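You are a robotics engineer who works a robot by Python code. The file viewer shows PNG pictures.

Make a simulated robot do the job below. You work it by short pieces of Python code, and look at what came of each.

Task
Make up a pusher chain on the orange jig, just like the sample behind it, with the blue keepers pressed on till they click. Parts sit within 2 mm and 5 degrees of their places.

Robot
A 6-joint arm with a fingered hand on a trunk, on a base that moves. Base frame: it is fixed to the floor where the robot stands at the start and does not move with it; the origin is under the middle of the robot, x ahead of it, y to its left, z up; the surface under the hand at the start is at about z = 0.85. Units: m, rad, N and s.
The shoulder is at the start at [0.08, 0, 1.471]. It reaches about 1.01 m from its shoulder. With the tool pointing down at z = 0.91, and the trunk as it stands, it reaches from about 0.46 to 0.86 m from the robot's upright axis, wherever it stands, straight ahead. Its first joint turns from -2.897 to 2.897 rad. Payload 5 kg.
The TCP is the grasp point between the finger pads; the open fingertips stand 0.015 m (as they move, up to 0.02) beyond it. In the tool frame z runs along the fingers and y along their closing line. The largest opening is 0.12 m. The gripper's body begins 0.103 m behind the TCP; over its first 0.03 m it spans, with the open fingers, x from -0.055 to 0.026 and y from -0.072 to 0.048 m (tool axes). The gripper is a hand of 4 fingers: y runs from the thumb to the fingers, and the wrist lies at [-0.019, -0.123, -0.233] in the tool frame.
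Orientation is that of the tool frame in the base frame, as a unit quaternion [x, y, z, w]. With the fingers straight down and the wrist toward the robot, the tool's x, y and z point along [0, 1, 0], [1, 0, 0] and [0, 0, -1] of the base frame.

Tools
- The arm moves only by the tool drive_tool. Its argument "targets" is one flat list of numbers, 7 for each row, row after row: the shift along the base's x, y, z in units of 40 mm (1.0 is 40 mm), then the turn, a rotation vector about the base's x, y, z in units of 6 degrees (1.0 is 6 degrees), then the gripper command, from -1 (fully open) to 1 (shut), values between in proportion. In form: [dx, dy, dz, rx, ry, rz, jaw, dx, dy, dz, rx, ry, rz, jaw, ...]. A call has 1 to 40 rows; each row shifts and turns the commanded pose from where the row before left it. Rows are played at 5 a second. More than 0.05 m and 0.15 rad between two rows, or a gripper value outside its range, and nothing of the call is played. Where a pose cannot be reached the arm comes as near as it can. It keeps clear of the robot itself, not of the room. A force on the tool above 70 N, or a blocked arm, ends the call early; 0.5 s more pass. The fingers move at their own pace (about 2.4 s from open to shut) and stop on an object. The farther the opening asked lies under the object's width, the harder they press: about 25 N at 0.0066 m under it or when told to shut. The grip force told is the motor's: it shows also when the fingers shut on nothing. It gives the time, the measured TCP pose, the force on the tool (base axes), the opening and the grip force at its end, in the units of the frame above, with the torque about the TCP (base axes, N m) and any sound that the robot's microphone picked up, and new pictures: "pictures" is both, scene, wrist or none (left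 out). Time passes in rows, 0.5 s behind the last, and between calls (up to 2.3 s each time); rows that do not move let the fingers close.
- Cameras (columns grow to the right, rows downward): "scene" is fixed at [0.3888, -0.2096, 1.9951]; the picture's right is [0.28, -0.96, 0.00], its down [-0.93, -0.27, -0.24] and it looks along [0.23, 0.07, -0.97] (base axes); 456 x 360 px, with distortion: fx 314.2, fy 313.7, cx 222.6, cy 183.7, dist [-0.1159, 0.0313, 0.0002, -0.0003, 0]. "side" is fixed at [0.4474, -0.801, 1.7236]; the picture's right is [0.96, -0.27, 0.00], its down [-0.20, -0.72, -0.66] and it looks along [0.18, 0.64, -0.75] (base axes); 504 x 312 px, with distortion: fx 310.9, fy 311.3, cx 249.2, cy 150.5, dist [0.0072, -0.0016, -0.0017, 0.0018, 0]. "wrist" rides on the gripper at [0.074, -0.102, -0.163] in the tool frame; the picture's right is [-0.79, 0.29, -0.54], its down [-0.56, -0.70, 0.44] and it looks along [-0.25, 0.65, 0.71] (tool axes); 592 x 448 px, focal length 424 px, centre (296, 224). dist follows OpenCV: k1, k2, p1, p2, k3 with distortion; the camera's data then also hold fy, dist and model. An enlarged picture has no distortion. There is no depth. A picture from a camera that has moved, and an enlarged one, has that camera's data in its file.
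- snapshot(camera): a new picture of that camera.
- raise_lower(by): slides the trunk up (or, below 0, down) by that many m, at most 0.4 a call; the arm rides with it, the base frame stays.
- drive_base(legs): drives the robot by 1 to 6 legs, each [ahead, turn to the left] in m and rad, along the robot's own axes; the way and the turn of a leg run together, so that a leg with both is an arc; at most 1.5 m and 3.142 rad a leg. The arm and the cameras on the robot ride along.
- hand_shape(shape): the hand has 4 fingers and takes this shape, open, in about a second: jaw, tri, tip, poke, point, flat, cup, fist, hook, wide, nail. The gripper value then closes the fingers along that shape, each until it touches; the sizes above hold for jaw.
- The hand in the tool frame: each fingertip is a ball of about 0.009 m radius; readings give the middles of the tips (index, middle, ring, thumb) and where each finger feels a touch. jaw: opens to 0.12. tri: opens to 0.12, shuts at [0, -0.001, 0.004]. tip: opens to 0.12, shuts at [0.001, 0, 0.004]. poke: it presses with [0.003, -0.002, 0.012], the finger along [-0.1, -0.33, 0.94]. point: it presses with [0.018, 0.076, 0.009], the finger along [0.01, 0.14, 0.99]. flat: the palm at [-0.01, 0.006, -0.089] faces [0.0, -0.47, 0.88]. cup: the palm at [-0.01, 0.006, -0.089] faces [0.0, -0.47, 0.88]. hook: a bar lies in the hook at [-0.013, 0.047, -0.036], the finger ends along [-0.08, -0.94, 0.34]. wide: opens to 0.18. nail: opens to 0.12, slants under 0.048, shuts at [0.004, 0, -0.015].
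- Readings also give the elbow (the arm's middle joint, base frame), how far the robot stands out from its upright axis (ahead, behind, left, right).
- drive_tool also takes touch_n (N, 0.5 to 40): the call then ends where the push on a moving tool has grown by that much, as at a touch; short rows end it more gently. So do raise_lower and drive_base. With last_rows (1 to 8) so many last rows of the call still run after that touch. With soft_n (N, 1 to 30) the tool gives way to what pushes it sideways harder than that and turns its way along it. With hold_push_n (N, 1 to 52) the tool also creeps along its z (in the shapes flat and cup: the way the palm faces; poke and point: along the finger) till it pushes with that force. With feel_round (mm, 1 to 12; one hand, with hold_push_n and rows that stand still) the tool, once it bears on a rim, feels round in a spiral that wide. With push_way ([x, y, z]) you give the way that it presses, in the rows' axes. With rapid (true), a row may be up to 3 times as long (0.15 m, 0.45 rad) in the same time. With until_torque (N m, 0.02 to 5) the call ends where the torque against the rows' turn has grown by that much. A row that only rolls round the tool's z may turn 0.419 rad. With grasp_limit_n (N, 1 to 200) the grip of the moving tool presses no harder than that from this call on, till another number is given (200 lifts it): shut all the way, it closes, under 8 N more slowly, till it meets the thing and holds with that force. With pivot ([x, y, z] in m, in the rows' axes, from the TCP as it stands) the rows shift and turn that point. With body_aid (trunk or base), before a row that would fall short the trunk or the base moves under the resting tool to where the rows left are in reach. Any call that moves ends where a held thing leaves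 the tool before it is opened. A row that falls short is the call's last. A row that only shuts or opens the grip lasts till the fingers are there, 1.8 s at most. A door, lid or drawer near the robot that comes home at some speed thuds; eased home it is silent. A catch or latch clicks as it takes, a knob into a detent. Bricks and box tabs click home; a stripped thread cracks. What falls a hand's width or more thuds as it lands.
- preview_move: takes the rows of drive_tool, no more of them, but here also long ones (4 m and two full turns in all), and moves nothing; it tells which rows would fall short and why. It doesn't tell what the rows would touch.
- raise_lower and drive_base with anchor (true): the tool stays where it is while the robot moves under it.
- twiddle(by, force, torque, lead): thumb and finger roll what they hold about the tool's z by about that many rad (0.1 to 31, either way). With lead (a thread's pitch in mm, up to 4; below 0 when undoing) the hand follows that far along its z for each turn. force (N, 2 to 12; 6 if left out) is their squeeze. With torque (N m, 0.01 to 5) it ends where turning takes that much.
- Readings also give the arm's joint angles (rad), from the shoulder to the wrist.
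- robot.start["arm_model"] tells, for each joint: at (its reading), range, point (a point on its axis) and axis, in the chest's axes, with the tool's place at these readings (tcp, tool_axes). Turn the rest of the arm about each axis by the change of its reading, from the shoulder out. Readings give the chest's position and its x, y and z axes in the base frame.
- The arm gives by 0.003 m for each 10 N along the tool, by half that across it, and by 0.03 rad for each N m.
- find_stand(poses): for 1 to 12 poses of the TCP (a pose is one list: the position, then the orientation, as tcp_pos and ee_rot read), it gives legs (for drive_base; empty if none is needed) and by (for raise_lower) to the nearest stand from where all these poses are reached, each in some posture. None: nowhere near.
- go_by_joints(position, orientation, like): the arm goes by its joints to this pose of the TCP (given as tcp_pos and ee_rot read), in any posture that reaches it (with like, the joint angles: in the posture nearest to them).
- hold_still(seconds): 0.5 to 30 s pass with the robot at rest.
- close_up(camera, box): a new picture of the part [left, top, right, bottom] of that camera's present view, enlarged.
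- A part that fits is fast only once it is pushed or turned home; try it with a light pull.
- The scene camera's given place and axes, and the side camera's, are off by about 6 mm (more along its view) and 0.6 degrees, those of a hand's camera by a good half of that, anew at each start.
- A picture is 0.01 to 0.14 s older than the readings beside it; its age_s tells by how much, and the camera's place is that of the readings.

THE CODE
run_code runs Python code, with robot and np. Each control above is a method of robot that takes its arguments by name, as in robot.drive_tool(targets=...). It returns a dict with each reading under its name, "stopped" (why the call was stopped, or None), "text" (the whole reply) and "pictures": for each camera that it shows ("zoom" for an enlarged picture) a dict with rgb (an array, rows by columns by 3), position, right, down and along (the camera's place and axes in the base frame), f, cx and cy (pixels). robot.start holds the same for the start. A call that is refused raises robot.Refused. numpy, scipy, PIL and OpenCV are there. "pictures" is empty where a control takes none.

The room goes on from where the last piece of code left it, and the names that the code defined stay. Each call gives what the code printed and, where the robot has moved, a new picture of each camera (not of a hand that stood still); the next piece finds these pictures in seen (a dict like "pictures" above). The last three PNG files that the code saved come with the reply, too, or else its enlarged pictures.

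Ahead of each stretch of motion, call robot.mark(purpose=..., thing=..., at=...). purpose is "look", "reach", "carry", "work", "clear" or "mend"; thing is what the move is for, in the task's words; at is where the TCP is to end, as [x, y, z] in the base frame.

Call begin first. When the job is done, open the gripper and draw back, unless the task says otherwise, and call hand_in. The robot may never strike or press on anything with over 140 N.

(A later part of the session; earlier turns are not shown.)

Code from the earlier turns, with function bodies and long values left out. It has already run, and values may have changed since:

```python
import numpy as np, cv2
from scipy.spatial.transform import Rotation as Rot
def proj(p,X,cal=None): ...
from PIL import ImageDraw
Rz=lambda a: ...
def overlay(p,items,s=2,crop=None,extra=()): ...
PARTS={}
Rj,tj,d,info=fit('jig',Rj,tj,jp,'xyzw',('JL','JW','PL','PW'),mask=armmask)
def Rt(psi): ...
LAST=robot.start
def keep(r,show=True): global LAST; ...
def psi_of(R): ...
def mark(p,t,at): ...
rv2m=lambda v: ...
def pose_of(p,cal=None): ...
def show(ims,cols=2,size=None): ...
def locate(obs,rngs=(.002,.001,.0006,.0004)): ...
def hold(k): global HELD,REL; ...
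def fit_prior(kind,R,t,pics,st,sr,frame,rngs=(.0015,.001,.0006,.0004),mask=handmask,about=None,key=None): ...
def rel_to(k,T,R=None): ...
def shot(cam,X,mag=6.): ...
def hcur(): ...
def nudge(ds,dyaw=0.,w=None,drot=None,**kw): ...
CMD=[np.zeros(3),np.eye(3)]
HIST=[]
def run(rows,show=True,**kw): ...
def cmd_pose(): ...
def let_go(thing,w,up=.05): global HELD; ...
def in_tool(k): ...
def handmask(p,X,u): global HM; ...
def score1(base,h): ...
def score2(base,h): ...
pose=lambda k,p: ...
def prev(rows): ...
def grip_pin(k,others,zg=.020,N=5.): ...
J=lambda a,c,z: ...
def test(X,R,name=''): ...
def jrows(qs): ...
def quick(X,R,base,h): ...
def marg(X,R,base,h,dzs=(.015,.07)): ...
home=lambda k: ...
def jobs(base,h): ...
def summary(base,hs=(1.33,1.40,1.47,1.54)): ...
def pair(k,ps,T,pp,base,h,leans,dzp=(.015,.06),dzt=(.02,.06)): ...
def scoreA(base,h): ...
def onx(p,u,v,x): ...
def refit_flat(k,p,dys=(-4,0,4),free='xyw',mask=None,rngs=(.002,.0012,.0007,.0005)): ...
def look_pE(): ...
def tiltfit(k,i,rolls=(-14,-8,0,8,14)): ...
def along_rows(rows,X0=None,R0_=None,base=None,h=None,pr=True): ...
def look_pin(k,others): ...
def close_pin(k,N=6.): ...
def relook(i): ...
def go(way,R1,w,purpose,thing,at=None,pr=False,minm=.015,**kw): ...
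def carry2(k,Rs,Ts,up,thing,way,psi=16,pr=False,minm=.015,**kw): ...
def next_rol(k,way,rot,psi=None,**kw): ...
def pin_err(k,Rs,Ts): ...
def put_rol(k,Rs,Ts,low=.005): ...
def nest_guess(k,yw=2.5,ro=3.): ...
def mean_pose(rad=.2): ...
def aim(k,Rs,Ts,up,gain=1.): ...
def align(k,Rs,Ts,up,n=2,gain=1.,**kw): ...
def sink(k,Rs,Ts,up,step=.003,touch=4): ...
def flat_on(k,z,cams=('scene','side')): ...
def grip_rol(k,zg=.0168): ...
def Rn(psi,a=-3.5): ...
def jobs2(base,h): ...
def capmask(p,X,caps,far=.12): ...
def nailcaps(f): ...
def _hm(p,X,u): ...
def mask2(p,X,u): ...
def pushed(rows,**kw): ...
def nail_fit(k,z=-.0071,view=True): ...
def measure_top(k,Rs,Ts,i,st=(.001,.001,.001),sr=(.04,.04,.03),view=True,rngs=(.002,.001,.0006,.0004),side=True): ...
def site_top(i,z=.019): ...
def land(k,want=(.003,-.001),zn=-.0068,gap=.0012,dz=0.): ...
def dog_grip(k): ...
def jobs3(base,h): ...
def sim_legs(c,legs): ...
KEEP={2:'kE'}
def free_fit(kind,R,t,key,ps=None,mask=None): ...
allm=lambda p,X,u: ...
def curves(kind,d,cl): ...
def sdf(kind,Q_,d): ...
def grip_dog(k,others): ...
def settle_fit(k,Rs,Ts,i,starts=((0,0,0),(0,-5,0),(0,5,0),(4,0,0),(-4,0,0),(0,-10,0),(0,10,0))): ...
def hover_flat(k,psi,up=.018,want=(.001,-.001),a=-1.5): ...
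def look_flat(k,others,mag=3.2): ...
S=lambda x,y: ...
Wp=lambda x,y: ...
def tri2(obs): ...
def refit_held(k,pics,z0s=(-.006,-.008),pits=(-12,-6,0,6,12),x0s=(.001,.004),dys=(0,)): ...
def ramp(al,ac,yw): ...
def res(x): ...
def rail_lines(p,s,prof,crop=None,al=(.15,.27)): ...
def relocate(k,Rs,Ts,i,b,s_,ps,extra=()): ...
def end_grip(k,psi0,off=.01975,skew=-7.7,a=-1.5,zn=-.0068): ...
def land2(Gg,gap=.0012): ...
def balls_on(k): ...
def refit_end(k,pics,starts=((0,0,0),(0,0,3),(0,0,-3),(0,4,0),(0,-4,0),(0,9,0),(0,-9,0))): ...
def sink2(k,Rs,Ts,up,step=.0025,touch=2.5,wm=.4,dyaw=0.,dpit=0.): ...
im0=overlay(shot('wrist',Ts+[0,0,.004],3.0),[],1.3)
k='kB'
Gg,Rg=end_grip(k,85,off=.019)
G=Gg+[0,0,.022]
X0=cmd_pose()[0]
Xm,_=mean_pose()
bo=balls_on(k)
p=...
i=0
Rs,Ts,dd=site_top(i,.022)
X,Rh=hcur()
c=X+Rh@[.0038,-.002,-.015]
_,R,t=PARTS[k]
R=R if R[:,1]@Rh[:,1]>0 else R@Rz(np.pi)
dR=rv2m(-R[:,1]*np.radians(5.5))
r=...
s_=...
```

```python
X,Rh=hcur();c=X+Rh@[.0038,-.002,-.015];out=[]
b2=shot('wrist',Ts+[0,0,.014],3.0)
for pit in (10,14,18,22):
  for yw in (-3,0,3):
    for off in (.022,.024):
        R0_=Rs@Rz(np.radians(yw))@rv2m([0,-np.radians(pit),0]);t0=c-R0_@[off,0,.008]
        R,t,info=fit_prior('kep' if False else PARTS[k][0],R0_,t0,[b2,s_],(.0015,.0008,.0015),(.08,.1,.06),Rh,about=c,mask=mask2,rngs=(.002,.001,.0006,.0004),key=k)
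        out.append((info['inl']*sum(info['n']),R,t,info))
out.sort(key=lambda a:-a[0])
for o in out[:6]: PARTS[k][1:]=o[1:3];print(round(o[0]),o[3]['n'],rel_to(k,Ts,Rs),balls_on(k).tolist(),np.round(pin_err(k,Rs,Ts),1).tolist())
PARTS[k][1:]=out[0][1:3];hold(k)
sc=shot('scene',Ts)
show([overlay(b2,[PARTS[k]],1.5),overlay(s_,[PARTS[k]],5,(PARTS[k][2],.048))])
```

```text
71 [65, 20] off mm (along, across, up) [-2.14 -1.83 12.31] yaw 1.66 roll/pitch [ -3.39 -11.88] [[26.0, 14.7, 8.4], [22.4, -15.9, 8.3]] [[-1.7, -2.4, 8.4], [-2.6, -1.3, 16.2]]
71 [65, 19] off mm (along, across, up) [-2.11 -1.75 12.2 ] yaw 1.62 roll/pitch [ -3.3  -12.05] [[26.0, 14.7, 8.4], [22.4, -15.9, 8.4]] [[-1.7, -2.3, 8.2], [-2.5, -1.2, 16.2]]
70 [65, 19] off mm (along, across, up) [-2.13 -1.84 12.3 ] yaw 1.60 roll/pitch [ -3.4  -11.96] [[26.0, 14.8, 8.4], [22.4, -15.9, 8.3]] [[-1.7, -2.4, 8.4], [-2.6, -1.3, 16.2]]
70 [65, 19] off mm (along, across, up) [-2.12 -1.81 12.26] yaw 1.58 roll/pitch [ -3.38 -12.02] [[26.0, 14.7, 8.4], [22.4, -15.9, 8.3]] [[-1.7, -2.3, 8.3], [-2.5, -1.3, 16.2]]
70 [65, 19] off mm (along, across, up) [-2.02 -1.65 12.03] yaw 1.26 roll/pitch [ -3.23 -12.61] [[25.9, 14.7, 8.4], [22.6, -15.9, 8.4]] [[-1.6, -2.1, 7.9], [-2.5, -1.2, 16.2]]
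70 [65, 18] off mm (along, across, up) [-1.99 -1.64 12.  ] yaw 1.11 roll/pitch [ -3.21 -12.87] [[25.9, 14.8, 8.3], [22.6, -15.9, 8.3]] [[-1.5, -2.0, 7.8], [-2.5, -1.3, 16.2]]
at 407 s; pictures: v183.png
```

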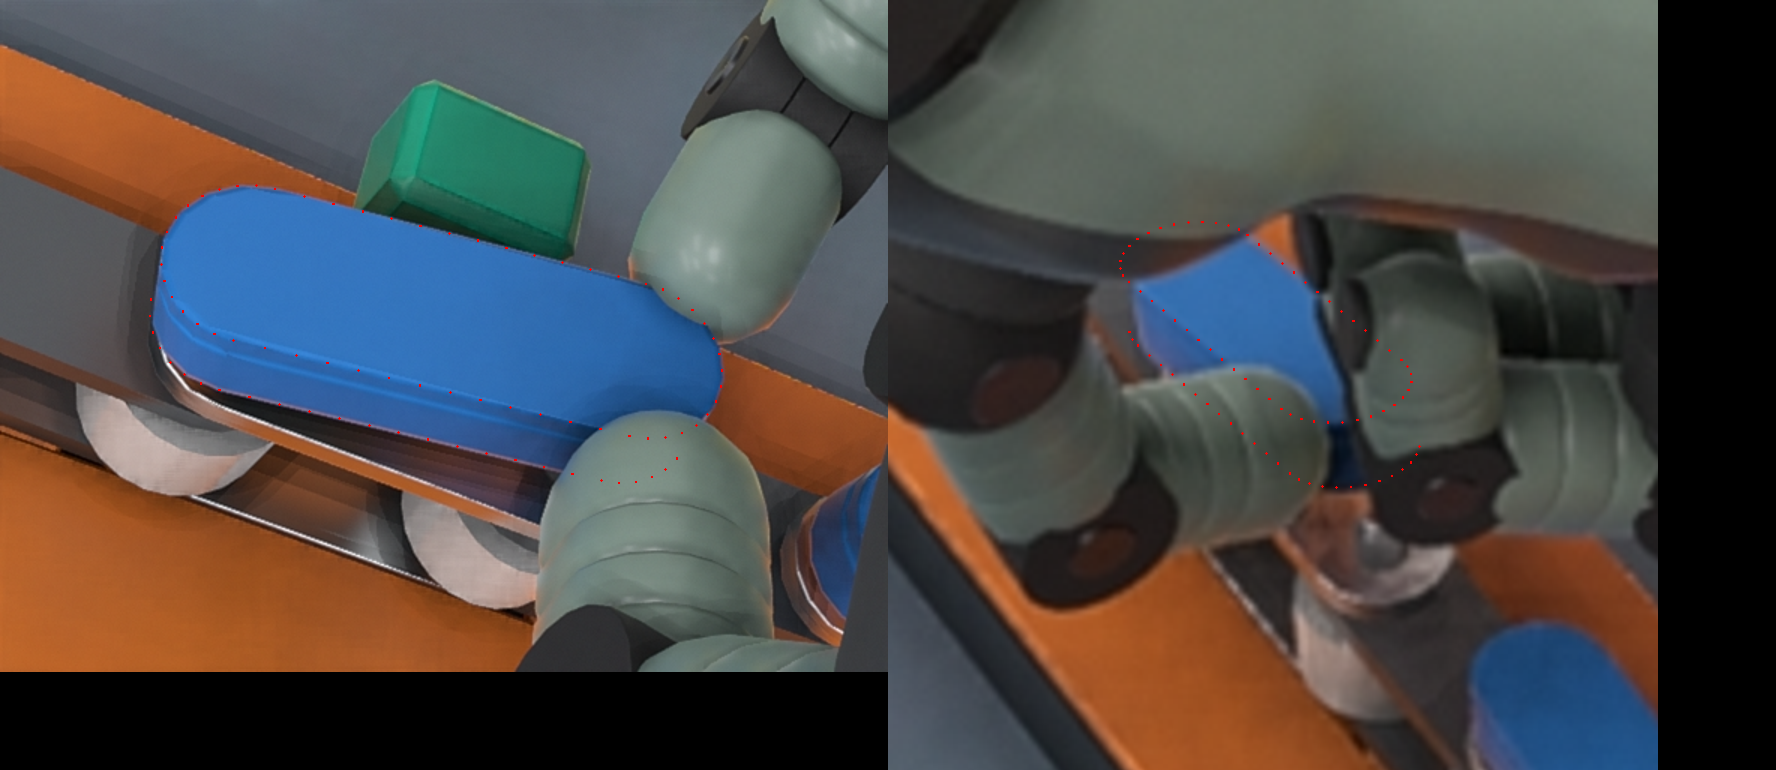

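```python
PARTS[k][1:]=out[4][1:3];hold(k)
X,Rh=hcur();Xm,Rm_=mean_pose();print('now - mean',(X-Xm)@Rs*1e3)
_,R,t=PARTS[k];R=R if R[:,0]@Rs[:,0]>0 else R@Rz(np.pi)
Pt=np.array([.0038,-.0023,-.0157]);P0=X+Rh@Pt;Pk=(P0-t)@R;print('pinch in keeper',Pk*1e3,'in site',(P0-Ts)@Rs*1e3)
Xc=X+(Xm-X)*.3;Rc=Rh.copy();rows=[]
for th,h,hp,ex in((12.5,8.,0,.0004),(11.5,5.8,1.5,.0006),(10,3.8,3,.0007),(7,2.5,5,.0006),(3.5,2.2,6.5,.0004),(0,1.9,7,.0002)):
    Rk=Rs@rv2m([np.radians(-2),0,0])@rv2m([0,-np.radians(th),0]);P=Ts+Rs@[-.01905+ex,0,h*1e-3]+Rk@(Pk+[.01905,0,0])
    Rn_=rv2m(Rs[:,1]*np.radians(hp))@Rz(np.radians(-1.3))@Rh;Xn=P-Rn_@Pt
    rows.append(np.r_[(Xn-Xc)/.04,Rot.from_matrix(Rn_@Rc.T).as_rotvec()/np.radians(6),1.]);print(np.round((P-Ts)@Rs*1e3,1),np.round((Xn-Xc)@Rs*1e3,1));Xc,Rc=Xn,Rn_
print('hand +x axis now/after',Rh[:,0],Rc[:,0]);prev(np.array(rows))
```

```text
now - mean [ 0.5903 -0.9295 -0.1898]
pinch in keeper [24.2617 -0.5314  8.38  ] in site [19.8179 -1.2292 25.5256]
[21.8  0.1 25.6] [ 2.2  1.  -0. ]
[22.3  0.1 22.7] [ 0.1 -0.  -3. ]
[22.8  0.  19.6] [ 0.1 -0.  -3.1]
[23.5 -0.1 16.1] [ 0.1 -0.1 -3.5]
[24.1 -0.1 13.2] [ 0.1 -0.1 -2.9]
[24.5 -0.2 10.3] [ 0.3 -0.1 -2.9]
hand +x axis now/after [-0.1333  0.9869  0.0905] [-0.1054  0.9722  0.2091]
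6 rows; every row is in reach
at 407 s; pictures: scene, wrist, side
```

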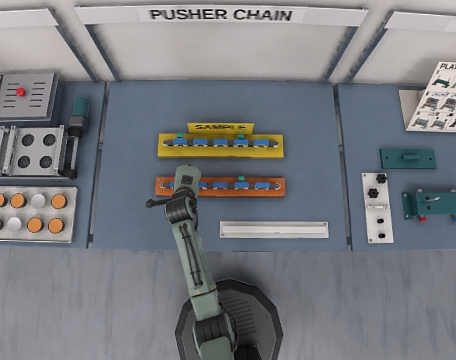

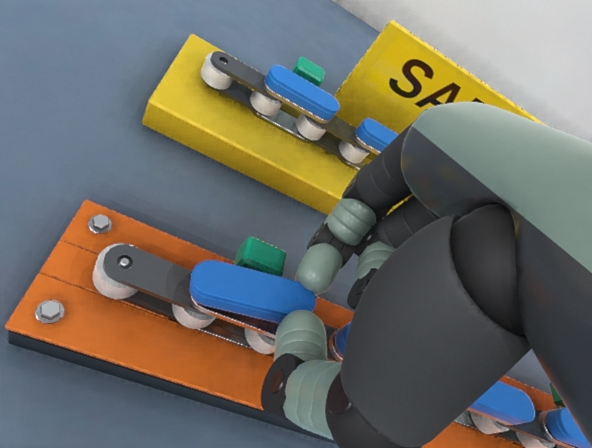

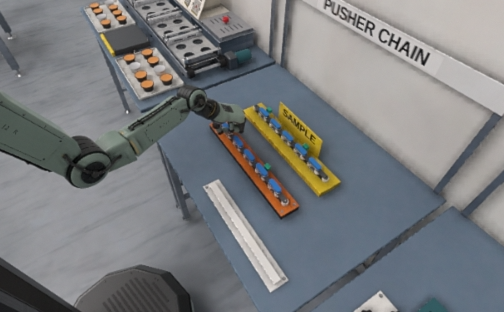

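```python
r=run(rows,touch_n=2.5)
b,s_,ps=measure_top(k,Rs,Ts,i,view=False);PARTS[k][1:]=Rs.copy(),Ts+[0,0,.0025];hold(k)
b=shot('wrist',Ts+[0,0,.004],3.0);refit_end(k,[b,s_],starts=((0,0,0),(0,4,0),(0,-4,0),(0,-8,0),(4,0,0),(-4,0,0)));relocate(k,Rs,Ts,i,b,s_,ps,[]);print(balls_on(k))
```

```text
t=408.5 [ 0.6034 -0.0052  0.8914] psi 5.91 tilt [11.95  1.59] F [-0.9, 0.4, 1.8] M [-0.02, -0.01, 0.01] w 0.0101 gf 3.3 stop: None ['touch: [[0.0069, 0.0059, -0.0131], -, -, [0.0058, -0.0096, -0.0159]]', "joints allow a turn about the tool's z of: [1.571, -1.745]"]
hand (array([-0.59,  1.34, -1.14, -0.29, -1.56, -1.45]), 192, 0.7) part {'dt': array([ 0.78,  0.36, -0.4 ]), 'dr': array([-0.64,  1.42,  0.07]), 'n': [38, 1], 'inl': 0.59}
kB off mm (along, across, up) [1.02 0.32 0.77] yaw -0.67 roll/pitch [-2.5  -4.31] [24.7 -6.3 -1.3]
[58, 30, 60, 64, 31, 36, 16, 16, 59, 62, 60, 31] 0.94 [66, 2]
[-1.64  2.31] (array([ 0.0263, -0.0074, -0.0043]), np.float64(11.716186342905502))
[[ 26.6  15.1   7.2]
 [ 22.6 -15.5   7.7]]
(array([-0.99,  1.04, -0.23, -0.67, -0.64, -1.21]), 214, 0.69)
{'dt': array([ 0.1 , -0.17, -0.29]), 'dr': array([ 0.1 ,  0.13, -0.12]), 'n': [67, 1], 'inl': 0.87} off mm (along, across, up) [ 0.03 -1.22  5.21] yaw 0.57 roll/pitch [-1.75  2.44] [26.4 -7.5 -4.6]
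[[ 0.05 -1.41  6.02]
 [ 0.01 -1.03  4.4 ]]
[[ 26.7  15.2   7. ]
 [ 22.6 -15.4   7.4]]
at 409 s; pictures: scene, wrist, side, v184.png
```

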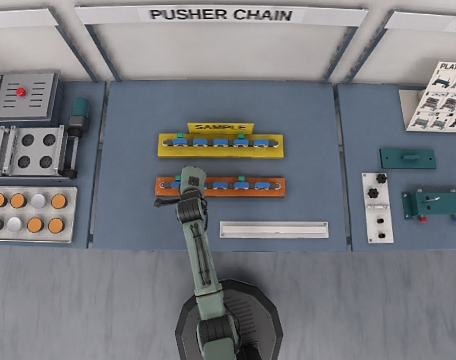

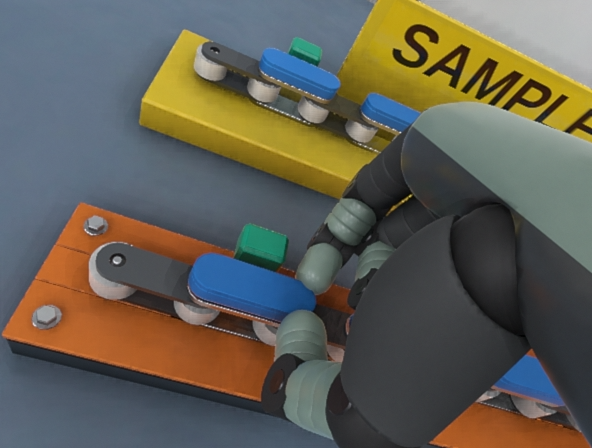

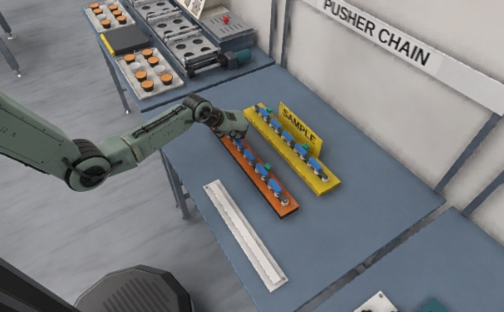

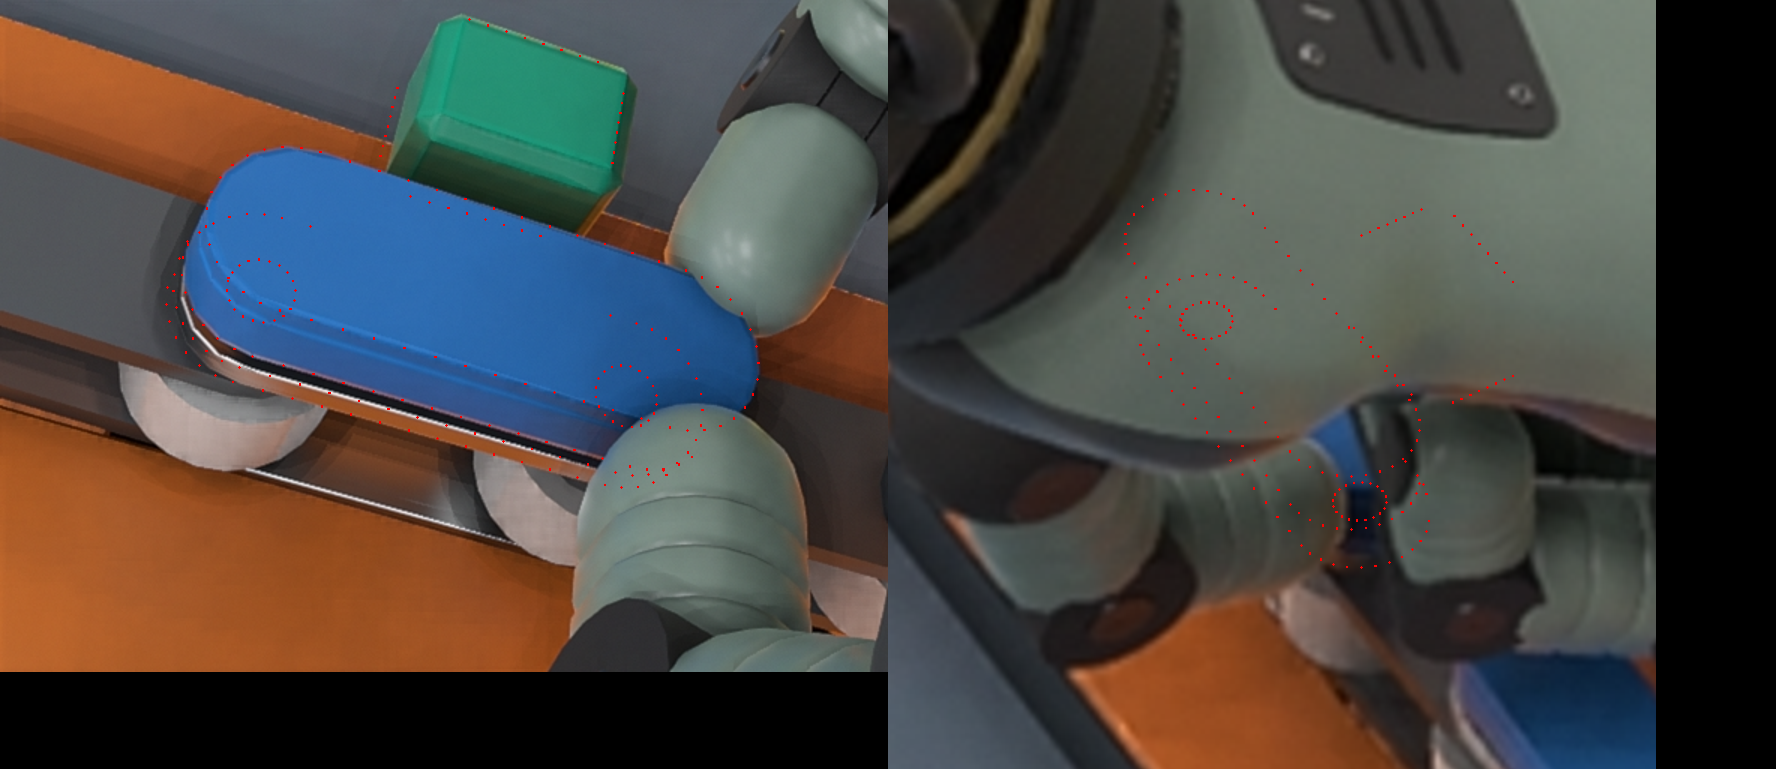

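```python
let_go('blue keeper',.028);KEEP[0]='kB';PARTS['kB'][1:]=Rs.copy(),Ts+[0,0,.0022]
show([overlay(shot('wrist',Ts+[0,0,.004],3.0),[],1.3)],cols=1)
fd=np.array([-.1,-.33,.94]);fd/=np.linalg.norm(fd);ax=np.cross(fd,[0,0,1.]);ang=np.arcsin(np.linalg.norm(ax));ax/=np.linalg.norm(ax)
PT=np.array([.003,-.002,.012])
def poke_pose(i,psi=16,f=1.,up=0.):
    R=Rt(psi)@rv2m(ax*ang*f);return site_top(i,.0325)[1]+[0,0,up]-R@PT,R
bs=(0.0109,-0.3632,.533)
for f in(1,.75,.5):
    for psi in(6,16,26):
        print(f,psi,np.round(poke_pose(0,psi,f)[1]@fd,2),[round(marg(*poke_pose(i_,psi,f),bs,1.5394,(-.005,.04)),2) for i_ in range(5)])
```

```text
t=410.1 [ 0.6034 -0.0049  0.8913] psi 5.91 tilt [11.95  1.59] F [-0.7, 0.8, 0.5] M [0.03, 0.0, 0.02] w 0.0274 gf 0.1 stop: None ['mean force: [0.05, -0.19, 0.21]', "joints allow a turn about the tool's z of: [1.571, -1.745]"]
1 6 [-0. -0. -1.] [np.float64(0.35), np.float64(0.3), np.float64(0.27), np.float64(0.26), np.float64(0.29)]
1 16 [-0. -0. -1.] [np.float64(0.34), np.float64(0.29), np.float64(0.27), np.float64(0.28), np.float64(0.32)]
1 26 [-0. -0. -1.] [np.float64(0.34), np.float64(0.3), np.float64(0.3), np.float64(0.32), np.float64(0.36)]
0.75 6 [-0.08 -0.03 -1.  ] [np.float64(0.4), np.float64(0.34), np.float64(0.31), np.float64(0.3), np.float64(0.33)]
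0.75 16 [-0.07 -0.05 -1.  ] [np.float64(0.38), np.float64(0.33), np.float64(0.31), np.float64(0.32), np.float64(0.35)]
0.75 26 [-0.06 -0.06 -1.  ] [np.float64(0.38), np.float64(0.34), np.float64(0.34), np.float64(0.35), np.float64(0.38)]
0.5 6 [-0.16 -0.07 -0.98] [np.float64(0.44), np.float64(0.39), np.float64(0.35), np.float64(0.35), np.float64(0.37)]
0.5 16 [-0.15 -0.09 -0.98] [np.float64(0.43), np.float64(0.38), np.float64(0.36), np.float64(0.36), np.float64(0.38)]
0.5 26 [-0.13 -0.12 -0.98] [np.float64(0.43), np.float64(0.39), np.float64(0.38), np.float64(0.38), np.float64(0.41)]
at 410 s; pictures: scene, wrist, side, v185.png
```

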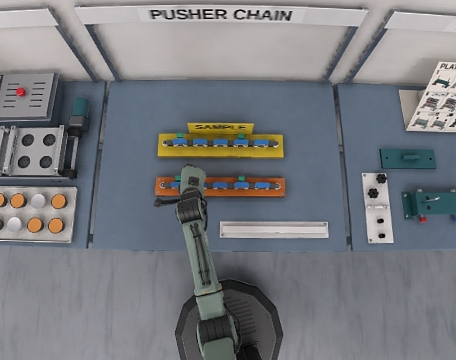

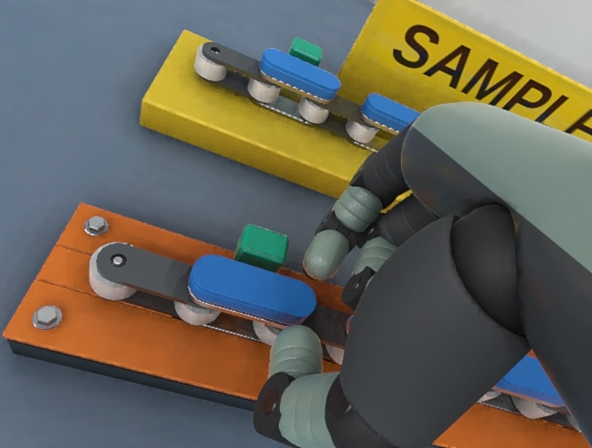

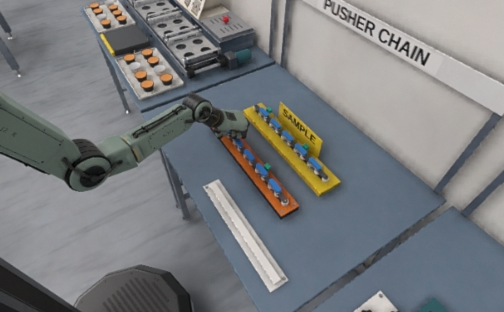

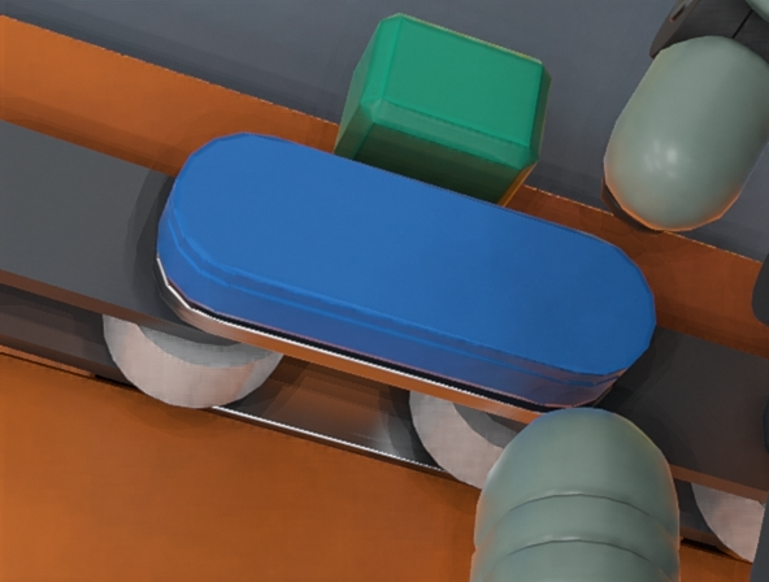

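```python
G,Rg=poke_pose(0,12,1,.038);X0=cmd_pose()[0];print(X0,G)
r=go([np.r_[X0[:2],X0[2]+.04],G],Rg,None,'reach','blue keeper',at=G-[0,0,.038],rot=(.3,1),blend=.025,acc=.3,vend=None)
r=keep(robot.hand_shape(shape='poke'));GW=.12;HIST.append((LAST['clock'],CMD[0].copy(),CMD[1].copy(),None));print(LAST['fingertips'],LAST['grip_width'])
X,Rh=hcur()
for f in np.array(LAST['fingertips']): print(np.round((X+Rh@f-tj)@Rj*1e3,1))
T0=site_top(0,.0325)[1]
show([overlay(shot('wrist',T0+[0,0,.015],1.8),[PARTS['kB']],1.4),overlay(shot('side',T0+[0,0,.03],3.5),[PARTS['kB']],1.8)])
```

```text
[ 0.6029 -0.0043  0.8903] [0.5922 0.0155 0.9557]
margin 0.34
6 rows; every row is in reach
t=411.7 [0.5918 0.0151 0.9558] psi 10.95 tilt [  9.39 -17.75] F [0.3, 0.0, -0.1] M [0.0, 0.0, 0.02] w 0.0274 gf 0.1 stop: None ["joints allow a turn about the tool's z of: [2.443, -3.316]"]
t=413.3 [0.5917 0.0148 0.9556] psi 10.94 tilt [  9.46 -17.67] F [0.5, 0.4, 0.0] M [0.01, -0.01, 0.02] w 0.0 gf 0.1 stop: None []
[[0.0024, 0.0071, 0.0065], [-0.0121, -0.0039, -0.0494], [-0.0334, -0.0079, -0.0599], [0.0124, 0.0001, -0.0458]] 0.0
[-149.6    5.9   77.9]
[-132.1  -24.   125.4]
[-110.6  -32.6  131.9]
[-156.4  -17.5  125.8]
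at 413 s; pictures: scene, wrist, side, v186.png
```

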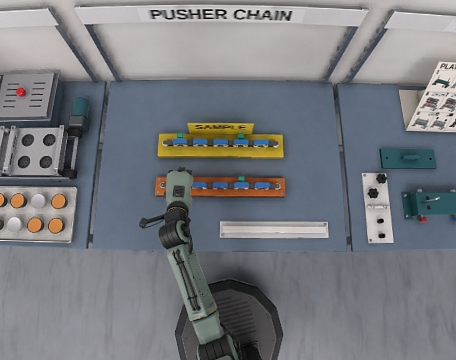

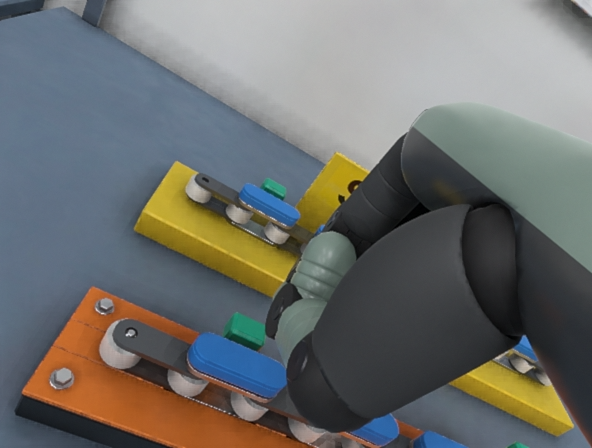

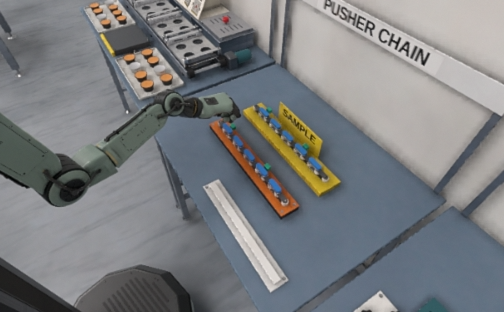

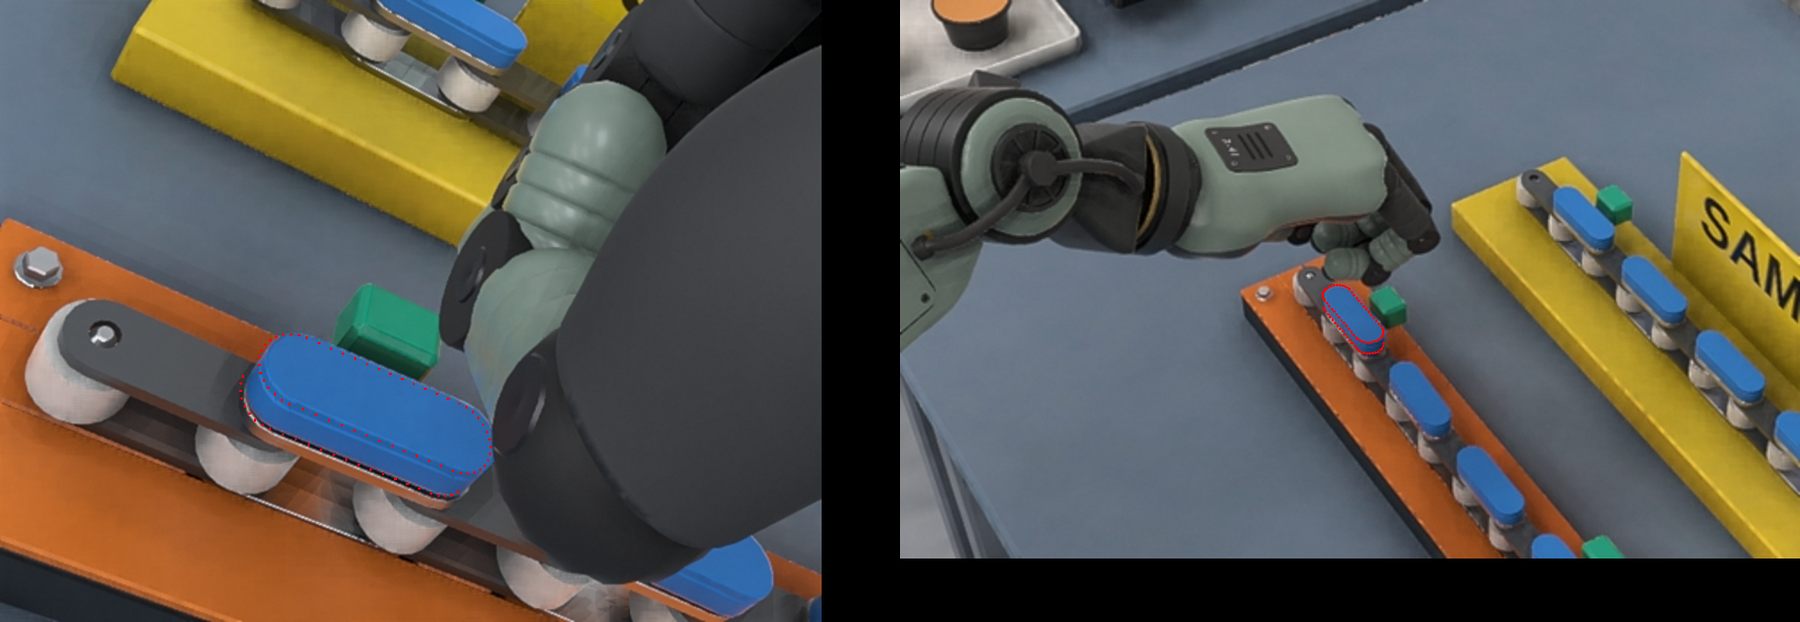

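```python
X,Rh=hcur();F=[X+Rh@f for f in np.array(LAST['fingertips'])]+[X+Rh@PT]
ims=[overlay(shot(c,F[0]+[0,0,.02]),[],s,(F[0]+[0,0,.02],.06),extra=F) for c,s in(('side',4),('scene',4))]+[overlay(shot('wrist',F[0],2.),[],1.4,extra=F)]
show(ims,cols=3);print(LAST['text'])
```

```text
clock: 413.3
tcp_pos: [0.5917, 0.0148, 0.9556]
ee_rot: [0.62, 0.765, 0.161, 0.066]
contact_force: [0.5, 0.4, 0.0]
moment: [0.01, -0.01, 0.02]
grip_width: 0.0
gripper_force: 0.1
shape: poke
fingertips: [[0.0024, 0.0071, 0.0065], [-0.0121, -0.0039, -0.0494], [-0.0334, -0.0079, -0.0599], [0.0124, 0.0001, -0.0458]]
joint angles: [-0.131, 0.099, 0.0, 1.566, -0.449, -0.764, 0.665]
elbow: [0.1437, -0.2725, 1.1369]
trunk travel left (down, up): [-0.819, 0.021]
robot x, y, heading: [0.0109, -0.3632, 0.533]
stands out: [0.731, 0.296, 0.338, 0.338]
chest position: [0.0107, -0.3633, 1.5396]
chest axes: [[0.862, 0.5069, 0.0001], [-0.5069, 0.862, 0.0], [-0.0001, 0.0, 1.0]]
at 413 s; pictures: v187.png
```

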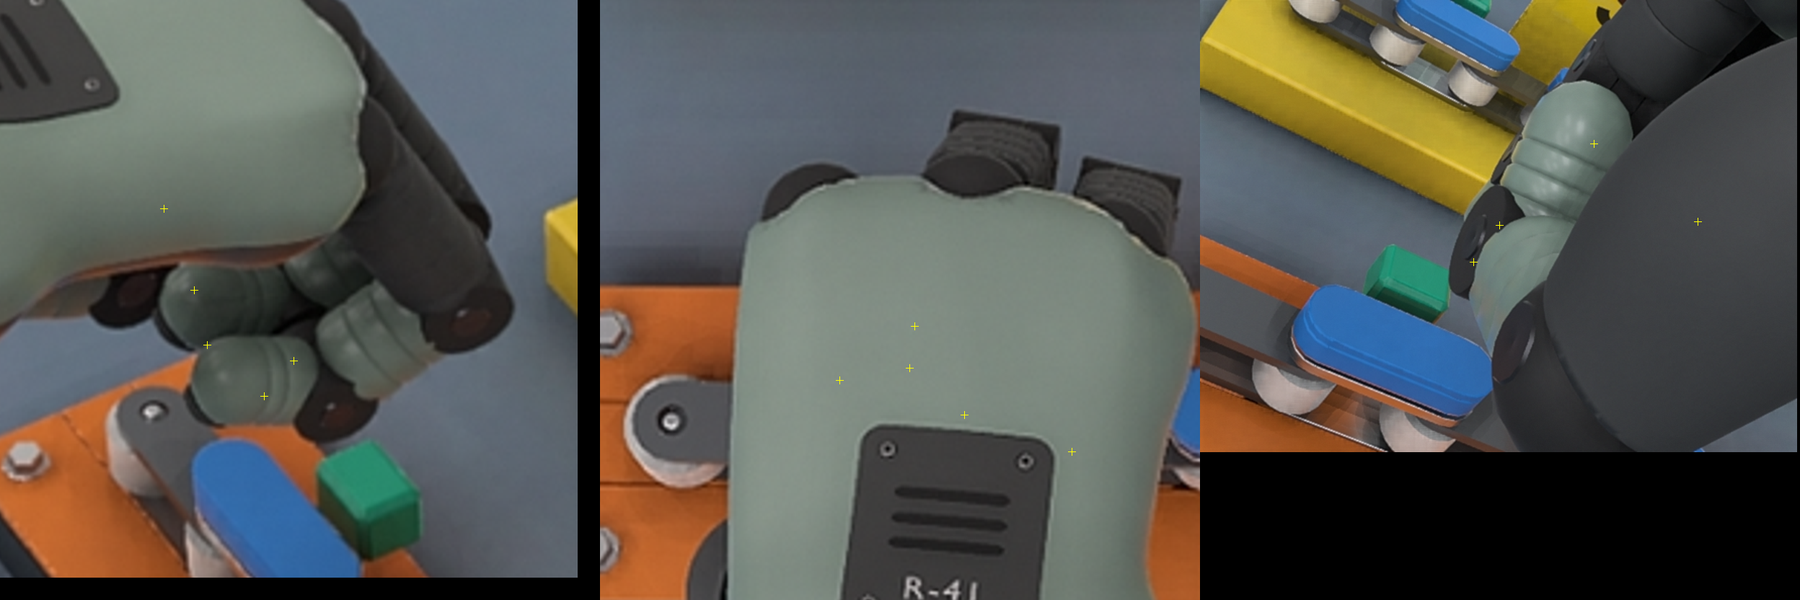

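```python
p=shot('wrist',X+Rh@[.01,.012,-.02],3.)
im=overlay(p,[],1.8,extra=F[:1]);dr=ImageDraw.Draw(im)
for L in(.022,.05):
  for a in (0,20,40,60):
    P=X+Rh@(np.array([.0024+.010+L*.1,.0071,.0065])+L*np.array([0,np.sin(np.radians(a)),-np.cos(np.radians(a))]));u=proj(p,P)*1.8
    dr.ellipse([u[0]-2,u[1]-2,u[0]+2,u[1]+2],fill='red' if L<.03 else 'cyan');dr.text((u[0]+4,u[1]),str(a),fill='red' if L<.03 else 'cyan')
show([im],cols=1)
```

```text
at 413 s; pictures: v188.png
```

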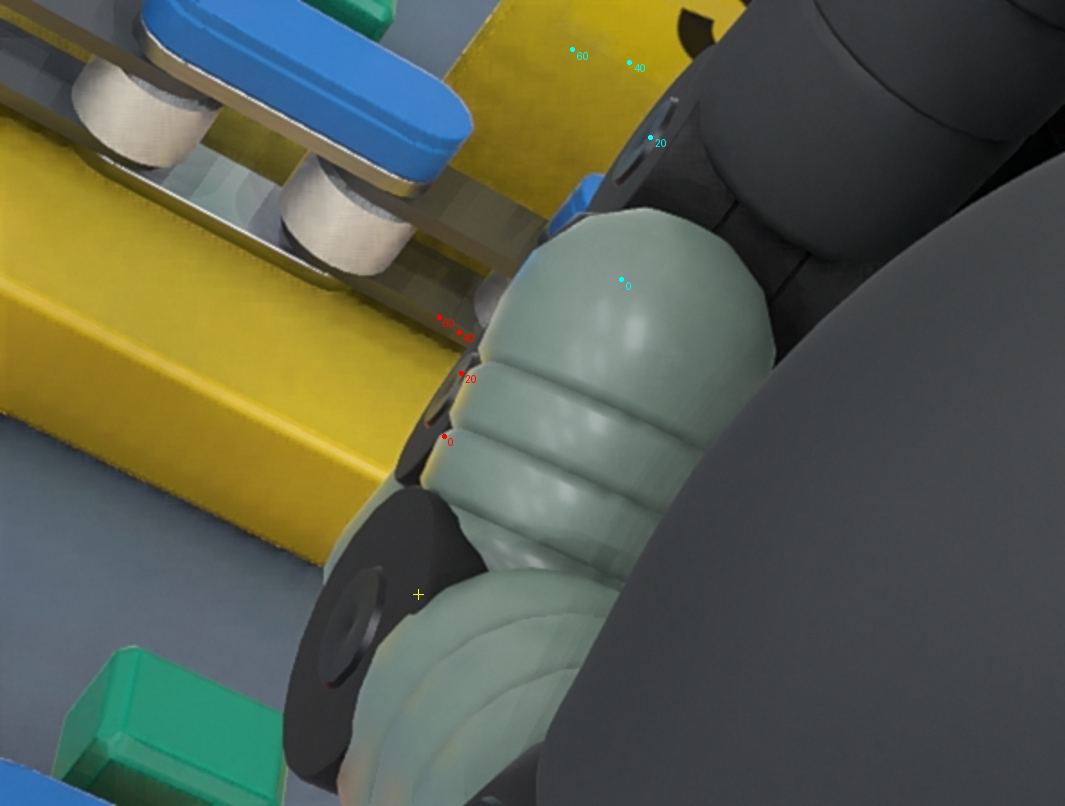

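```python
_hm_nail=handmask
def hm_poke(p,X,u):
    if 'hand' not in p or np.linalg.norm(p['position']-p['hand'][0])>.3: return np.ones(len(X),bool)
    Xh,Rh_,f=p['hand'];o=pose_of(p)[0];Y=(X-Xh)@Rh_;oc=(o-Xh)@Rh_
    d=Y-oc;d/=np.linalg.norm(d,axis=1)[:,None]
    Rc=np.array([[-.79,.29,-.54],[-.56,-.70,.44],[-.25,.65,.71]]);c=d@Rc.T;uu=296+424*c[:,0]/c[:,2];vv=224+424*c[:,1]/c[:,2]
    return (uu<np.interp(vv,[0,150,230,300,350,448],[400,360,290,255,260,275]))|(vv<95)
def locate_poke(i,keys):
    global handmask
    handmask=hm_poke;Tj=np.r_[site_top(i)[1][:2],tj[2]]
    ps=[(shot('wrist',Tj-Rj[:,0]*.05,2.2),'jig')]+[(shot('wrist',PARTS[j][2]+[0,0,.008],3.),j) for j in keys]
    r=locate(ps,(.003,.002,.001,.0006,.0004));handmask=_hm_nail;X,Rh=hcur();B=X+Rh@np.array(LAST['fingertips'][0])
    print(r,'ball over keeper',np.round((B-site_top(i,.0325)[1])@Rj*1e3,1));return ps
ps=locate_poke(0,['rA','t2'])
BALL=np.array([.0026,.0068,.0064])
X,Rh=hcur();T0=site_top(0,.0325)[1];e=T0-Rj[:,1]*.0006+[0,0,.009]-(X+Rh@BALL);print(e)
mark('reach','blue keeper',X+e);zt=-e[2]
r=nudge([e*[.5,.5,0]+[0,0,-.005],e*[.5,.5,0]+[0,0,-.010],[0,0,-.010],[0,0,-(zt-.025-.005)]])
ps=locate_poke(0,['rA','t2']);show([overlay(p,[PARTS[j]],1.) for p,j in ps]+[overlay(shot('side',T0),[],4,(T0,.05))])
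```

```text
(array([-0.11,  0.84, -1.05, -0.02, -2.14, -0.23]), 246, 0.73) ball over keeper [ 1.7  6.5 44.4]
[-0.0069 -0.0005 -0.0354]
t=414.5 [0.5852 0.0151 0.9233] psi 10.94 tilt [  9.46 -17.67] F [-0.7, -0.3, -0.1] M [-0.02, 0.01, 0.01] w 0.0 gf 0.1 stop: None ["joints allow a turn about the tool's z of: [2.443, -3.316]"]
(array([ 0.61,  1.01, -0.53,  0.38, -1.6 , -0.57]), 230, 0.79) ball over keeper [-3.1 -6.5 14.7]
at 415 s; pictures: scene, wrist, side, v189.png
```

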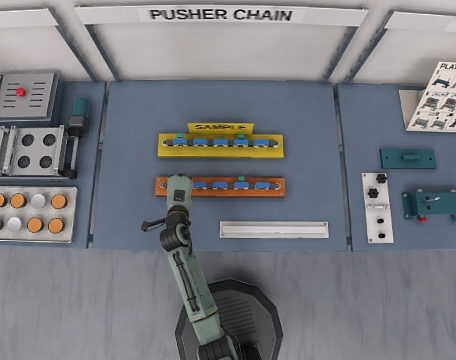

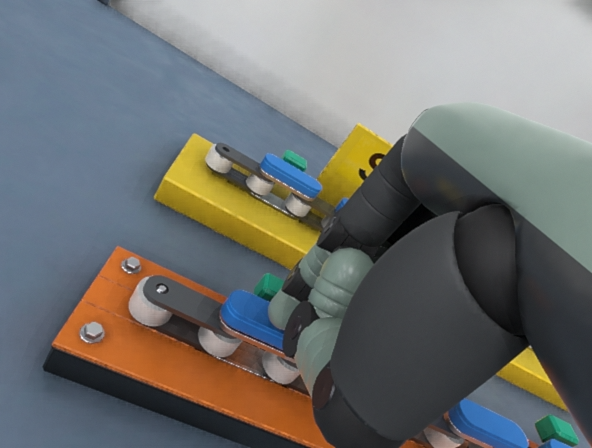

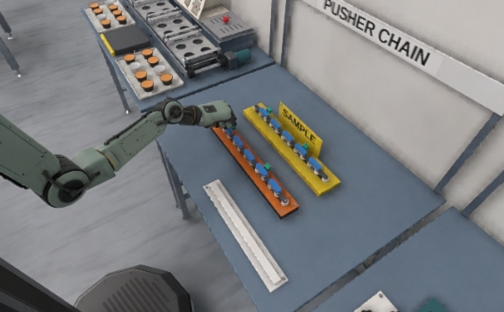

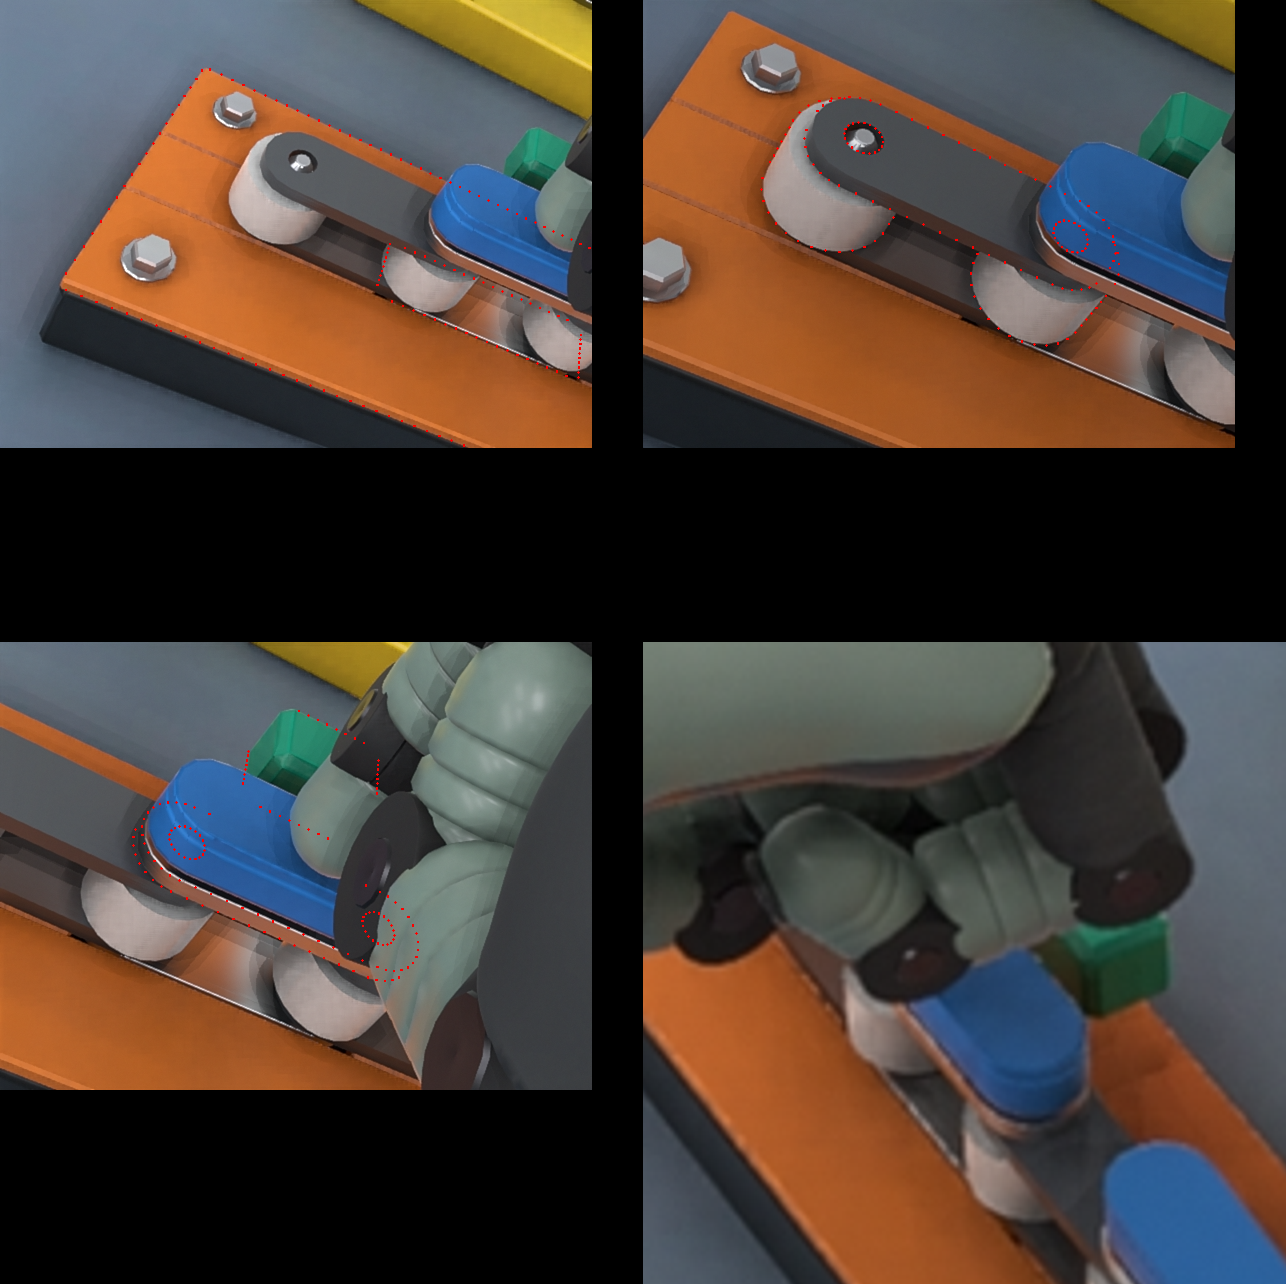

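```python
print(LAST['fingertips']);BALL=np.array(LAST['fingertips'][0])*.6+(PT-fd*.009)*.4;print(BALL,PT-fd*.009)
X,Rh=hcur();e=T0-Rj[:,1]*.0003+[0,0,.009]-(X+Rh@BALL);print(e@Rj*1e3)
r=nudge([e*[1,1,0]+[0,0,-.0005],[0,0,(e[2]+.0005)*.5],[0,0,(e[2]+.0005)*.5],[0,0,-.0012]],touch_n=2)
print(LAST['fingertips']);ps=locate_poke(0,['rA','t2']);show([overlay(shot('wrist',T0,3),[],1.4),overlay(shot('side',T0),[],4,(T0,.05))])
```

```text
[[0.0046, 0.0008, 0.0034], [-0.0118, -0.0038, -0.0563], [-0.0334, -0.008, -0.0647], [0.0076, -0.0042, -0.0489]]
[0.0043 0.0009 0.0035] [0.0039 0.001  0.0036]
[ 2.8653  6.122  -5.6607]
t=415.7 [0.5922 0.0134 0.9185] psi 10.94 tilt [  9.46 -17.67] F [0.2, 0.2, 1.3] M [0.0, 0.03, 0.0] w 0.0 gf 0.0 stop: None ['touch: [[0.0013, 0.0, 0.0119], -, -, -]', "joints allow a turn about the tool's z of: [2.443, -3.316]"]
[[0.0046, 0.0008, 0.0034], [-0.0118, -0.0038, -0.0563], [-0.0334, -0.008, -0.0647], [0.0076, -0.0042, -0.0489]]
(array([ 0.49,  0.61, -0.67,  0.26, -1.76, -0.65]), 229, 0.78) ball over keeper [ 0.3 -0.2  8.9]
at 416 s; pictures: scene, wrist, side, v190.png
```

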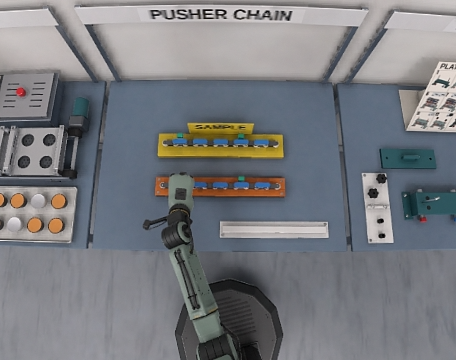

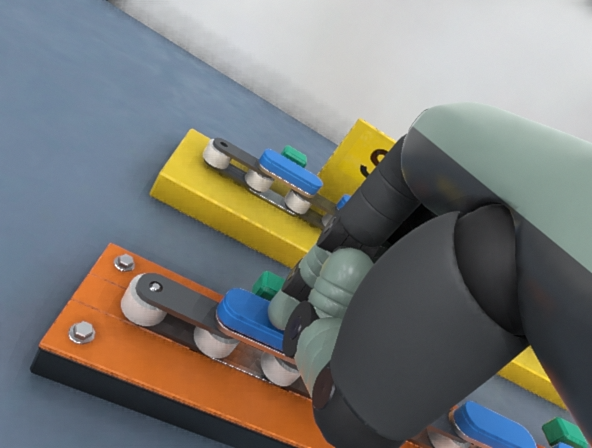

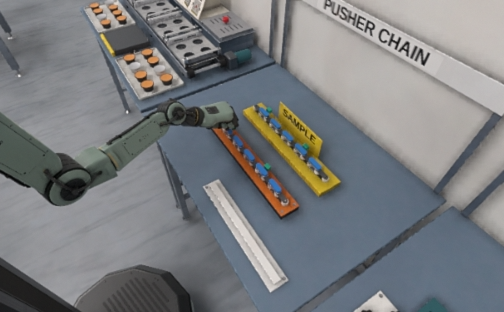

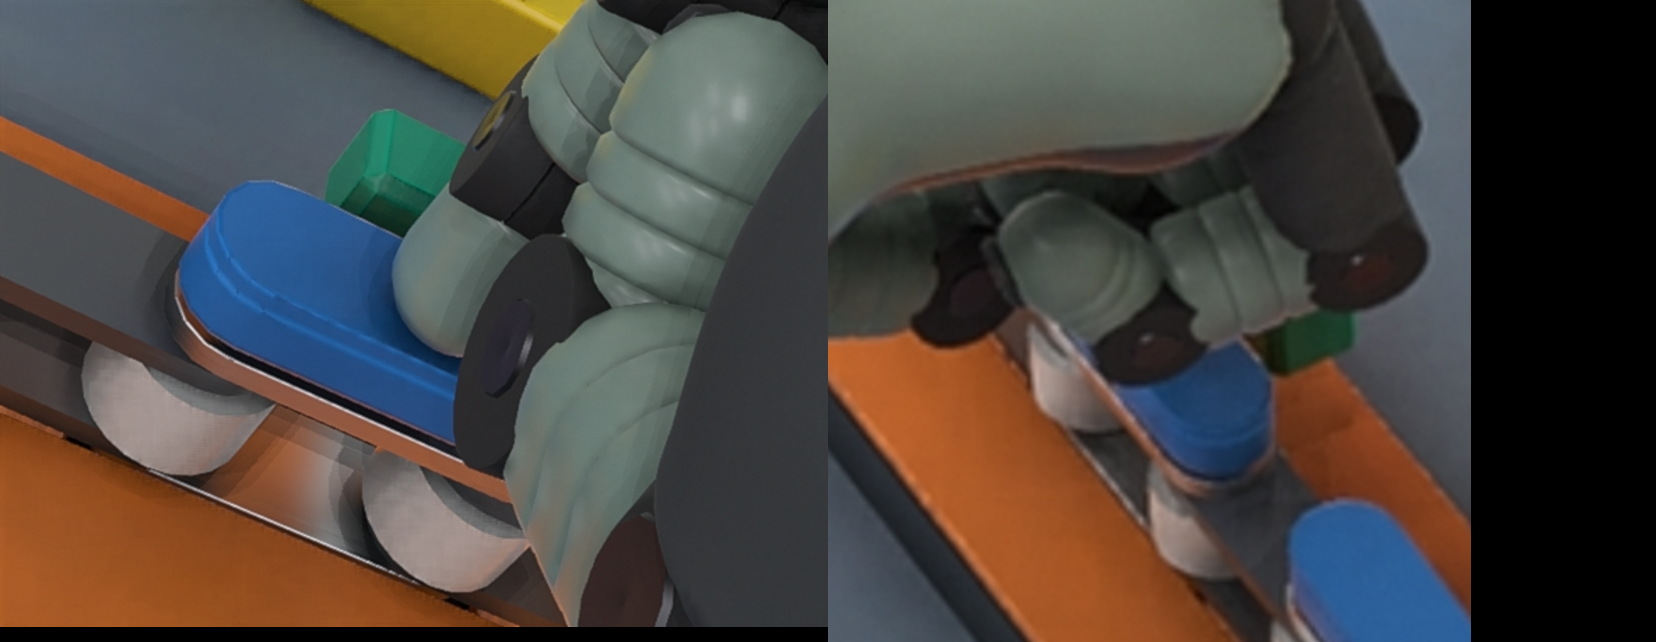

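```python
mark('work','blue keeper',hcur()[0]-[0,0,.003])
r=pushed([[0,0,0,0,0,0,-1]]*5,hold_push_n=18)
print(LAST['fingertips']);ps=locate_poke(0,['rA','t2']);show([overlay(shot('wrist',T0,3),[],1.4),overlay(shot('side',T0),[],4,(T0,.05))])
```

```text
t=416.8 [0.5917 0.014  0.9155] psi 10.87 tilt [  9.85 -18.3 ] F [-2.4, -1.7, 18.0] M [-0.01, -0.12, 0.02] w 0.0 gf 0.1 stop: None ['mean force: [-1.2, -1.22, 11.21]', 'touch: [[-0.0024, 0.0039, 0.0115], -, -, -]', "joints allow a turn about the tool's z of: [2.443, -0.175]", 'heard: snap']
[[0.0046, 0.0008, 0.0034], [-0.0118, -0.0038, -0.0563], [-0.0334, -0.008, -0.0647], [0.0076, -0.0042, -0.0489]]
(array([ 1.1 ,  1.01, -0.39,  0.25, -0.47, -0.81]), 179, 0.68) ball over keeper [-0.3  0.5  6.8]
at 417 s; pictures: scene, wrist, side, v191.png
```

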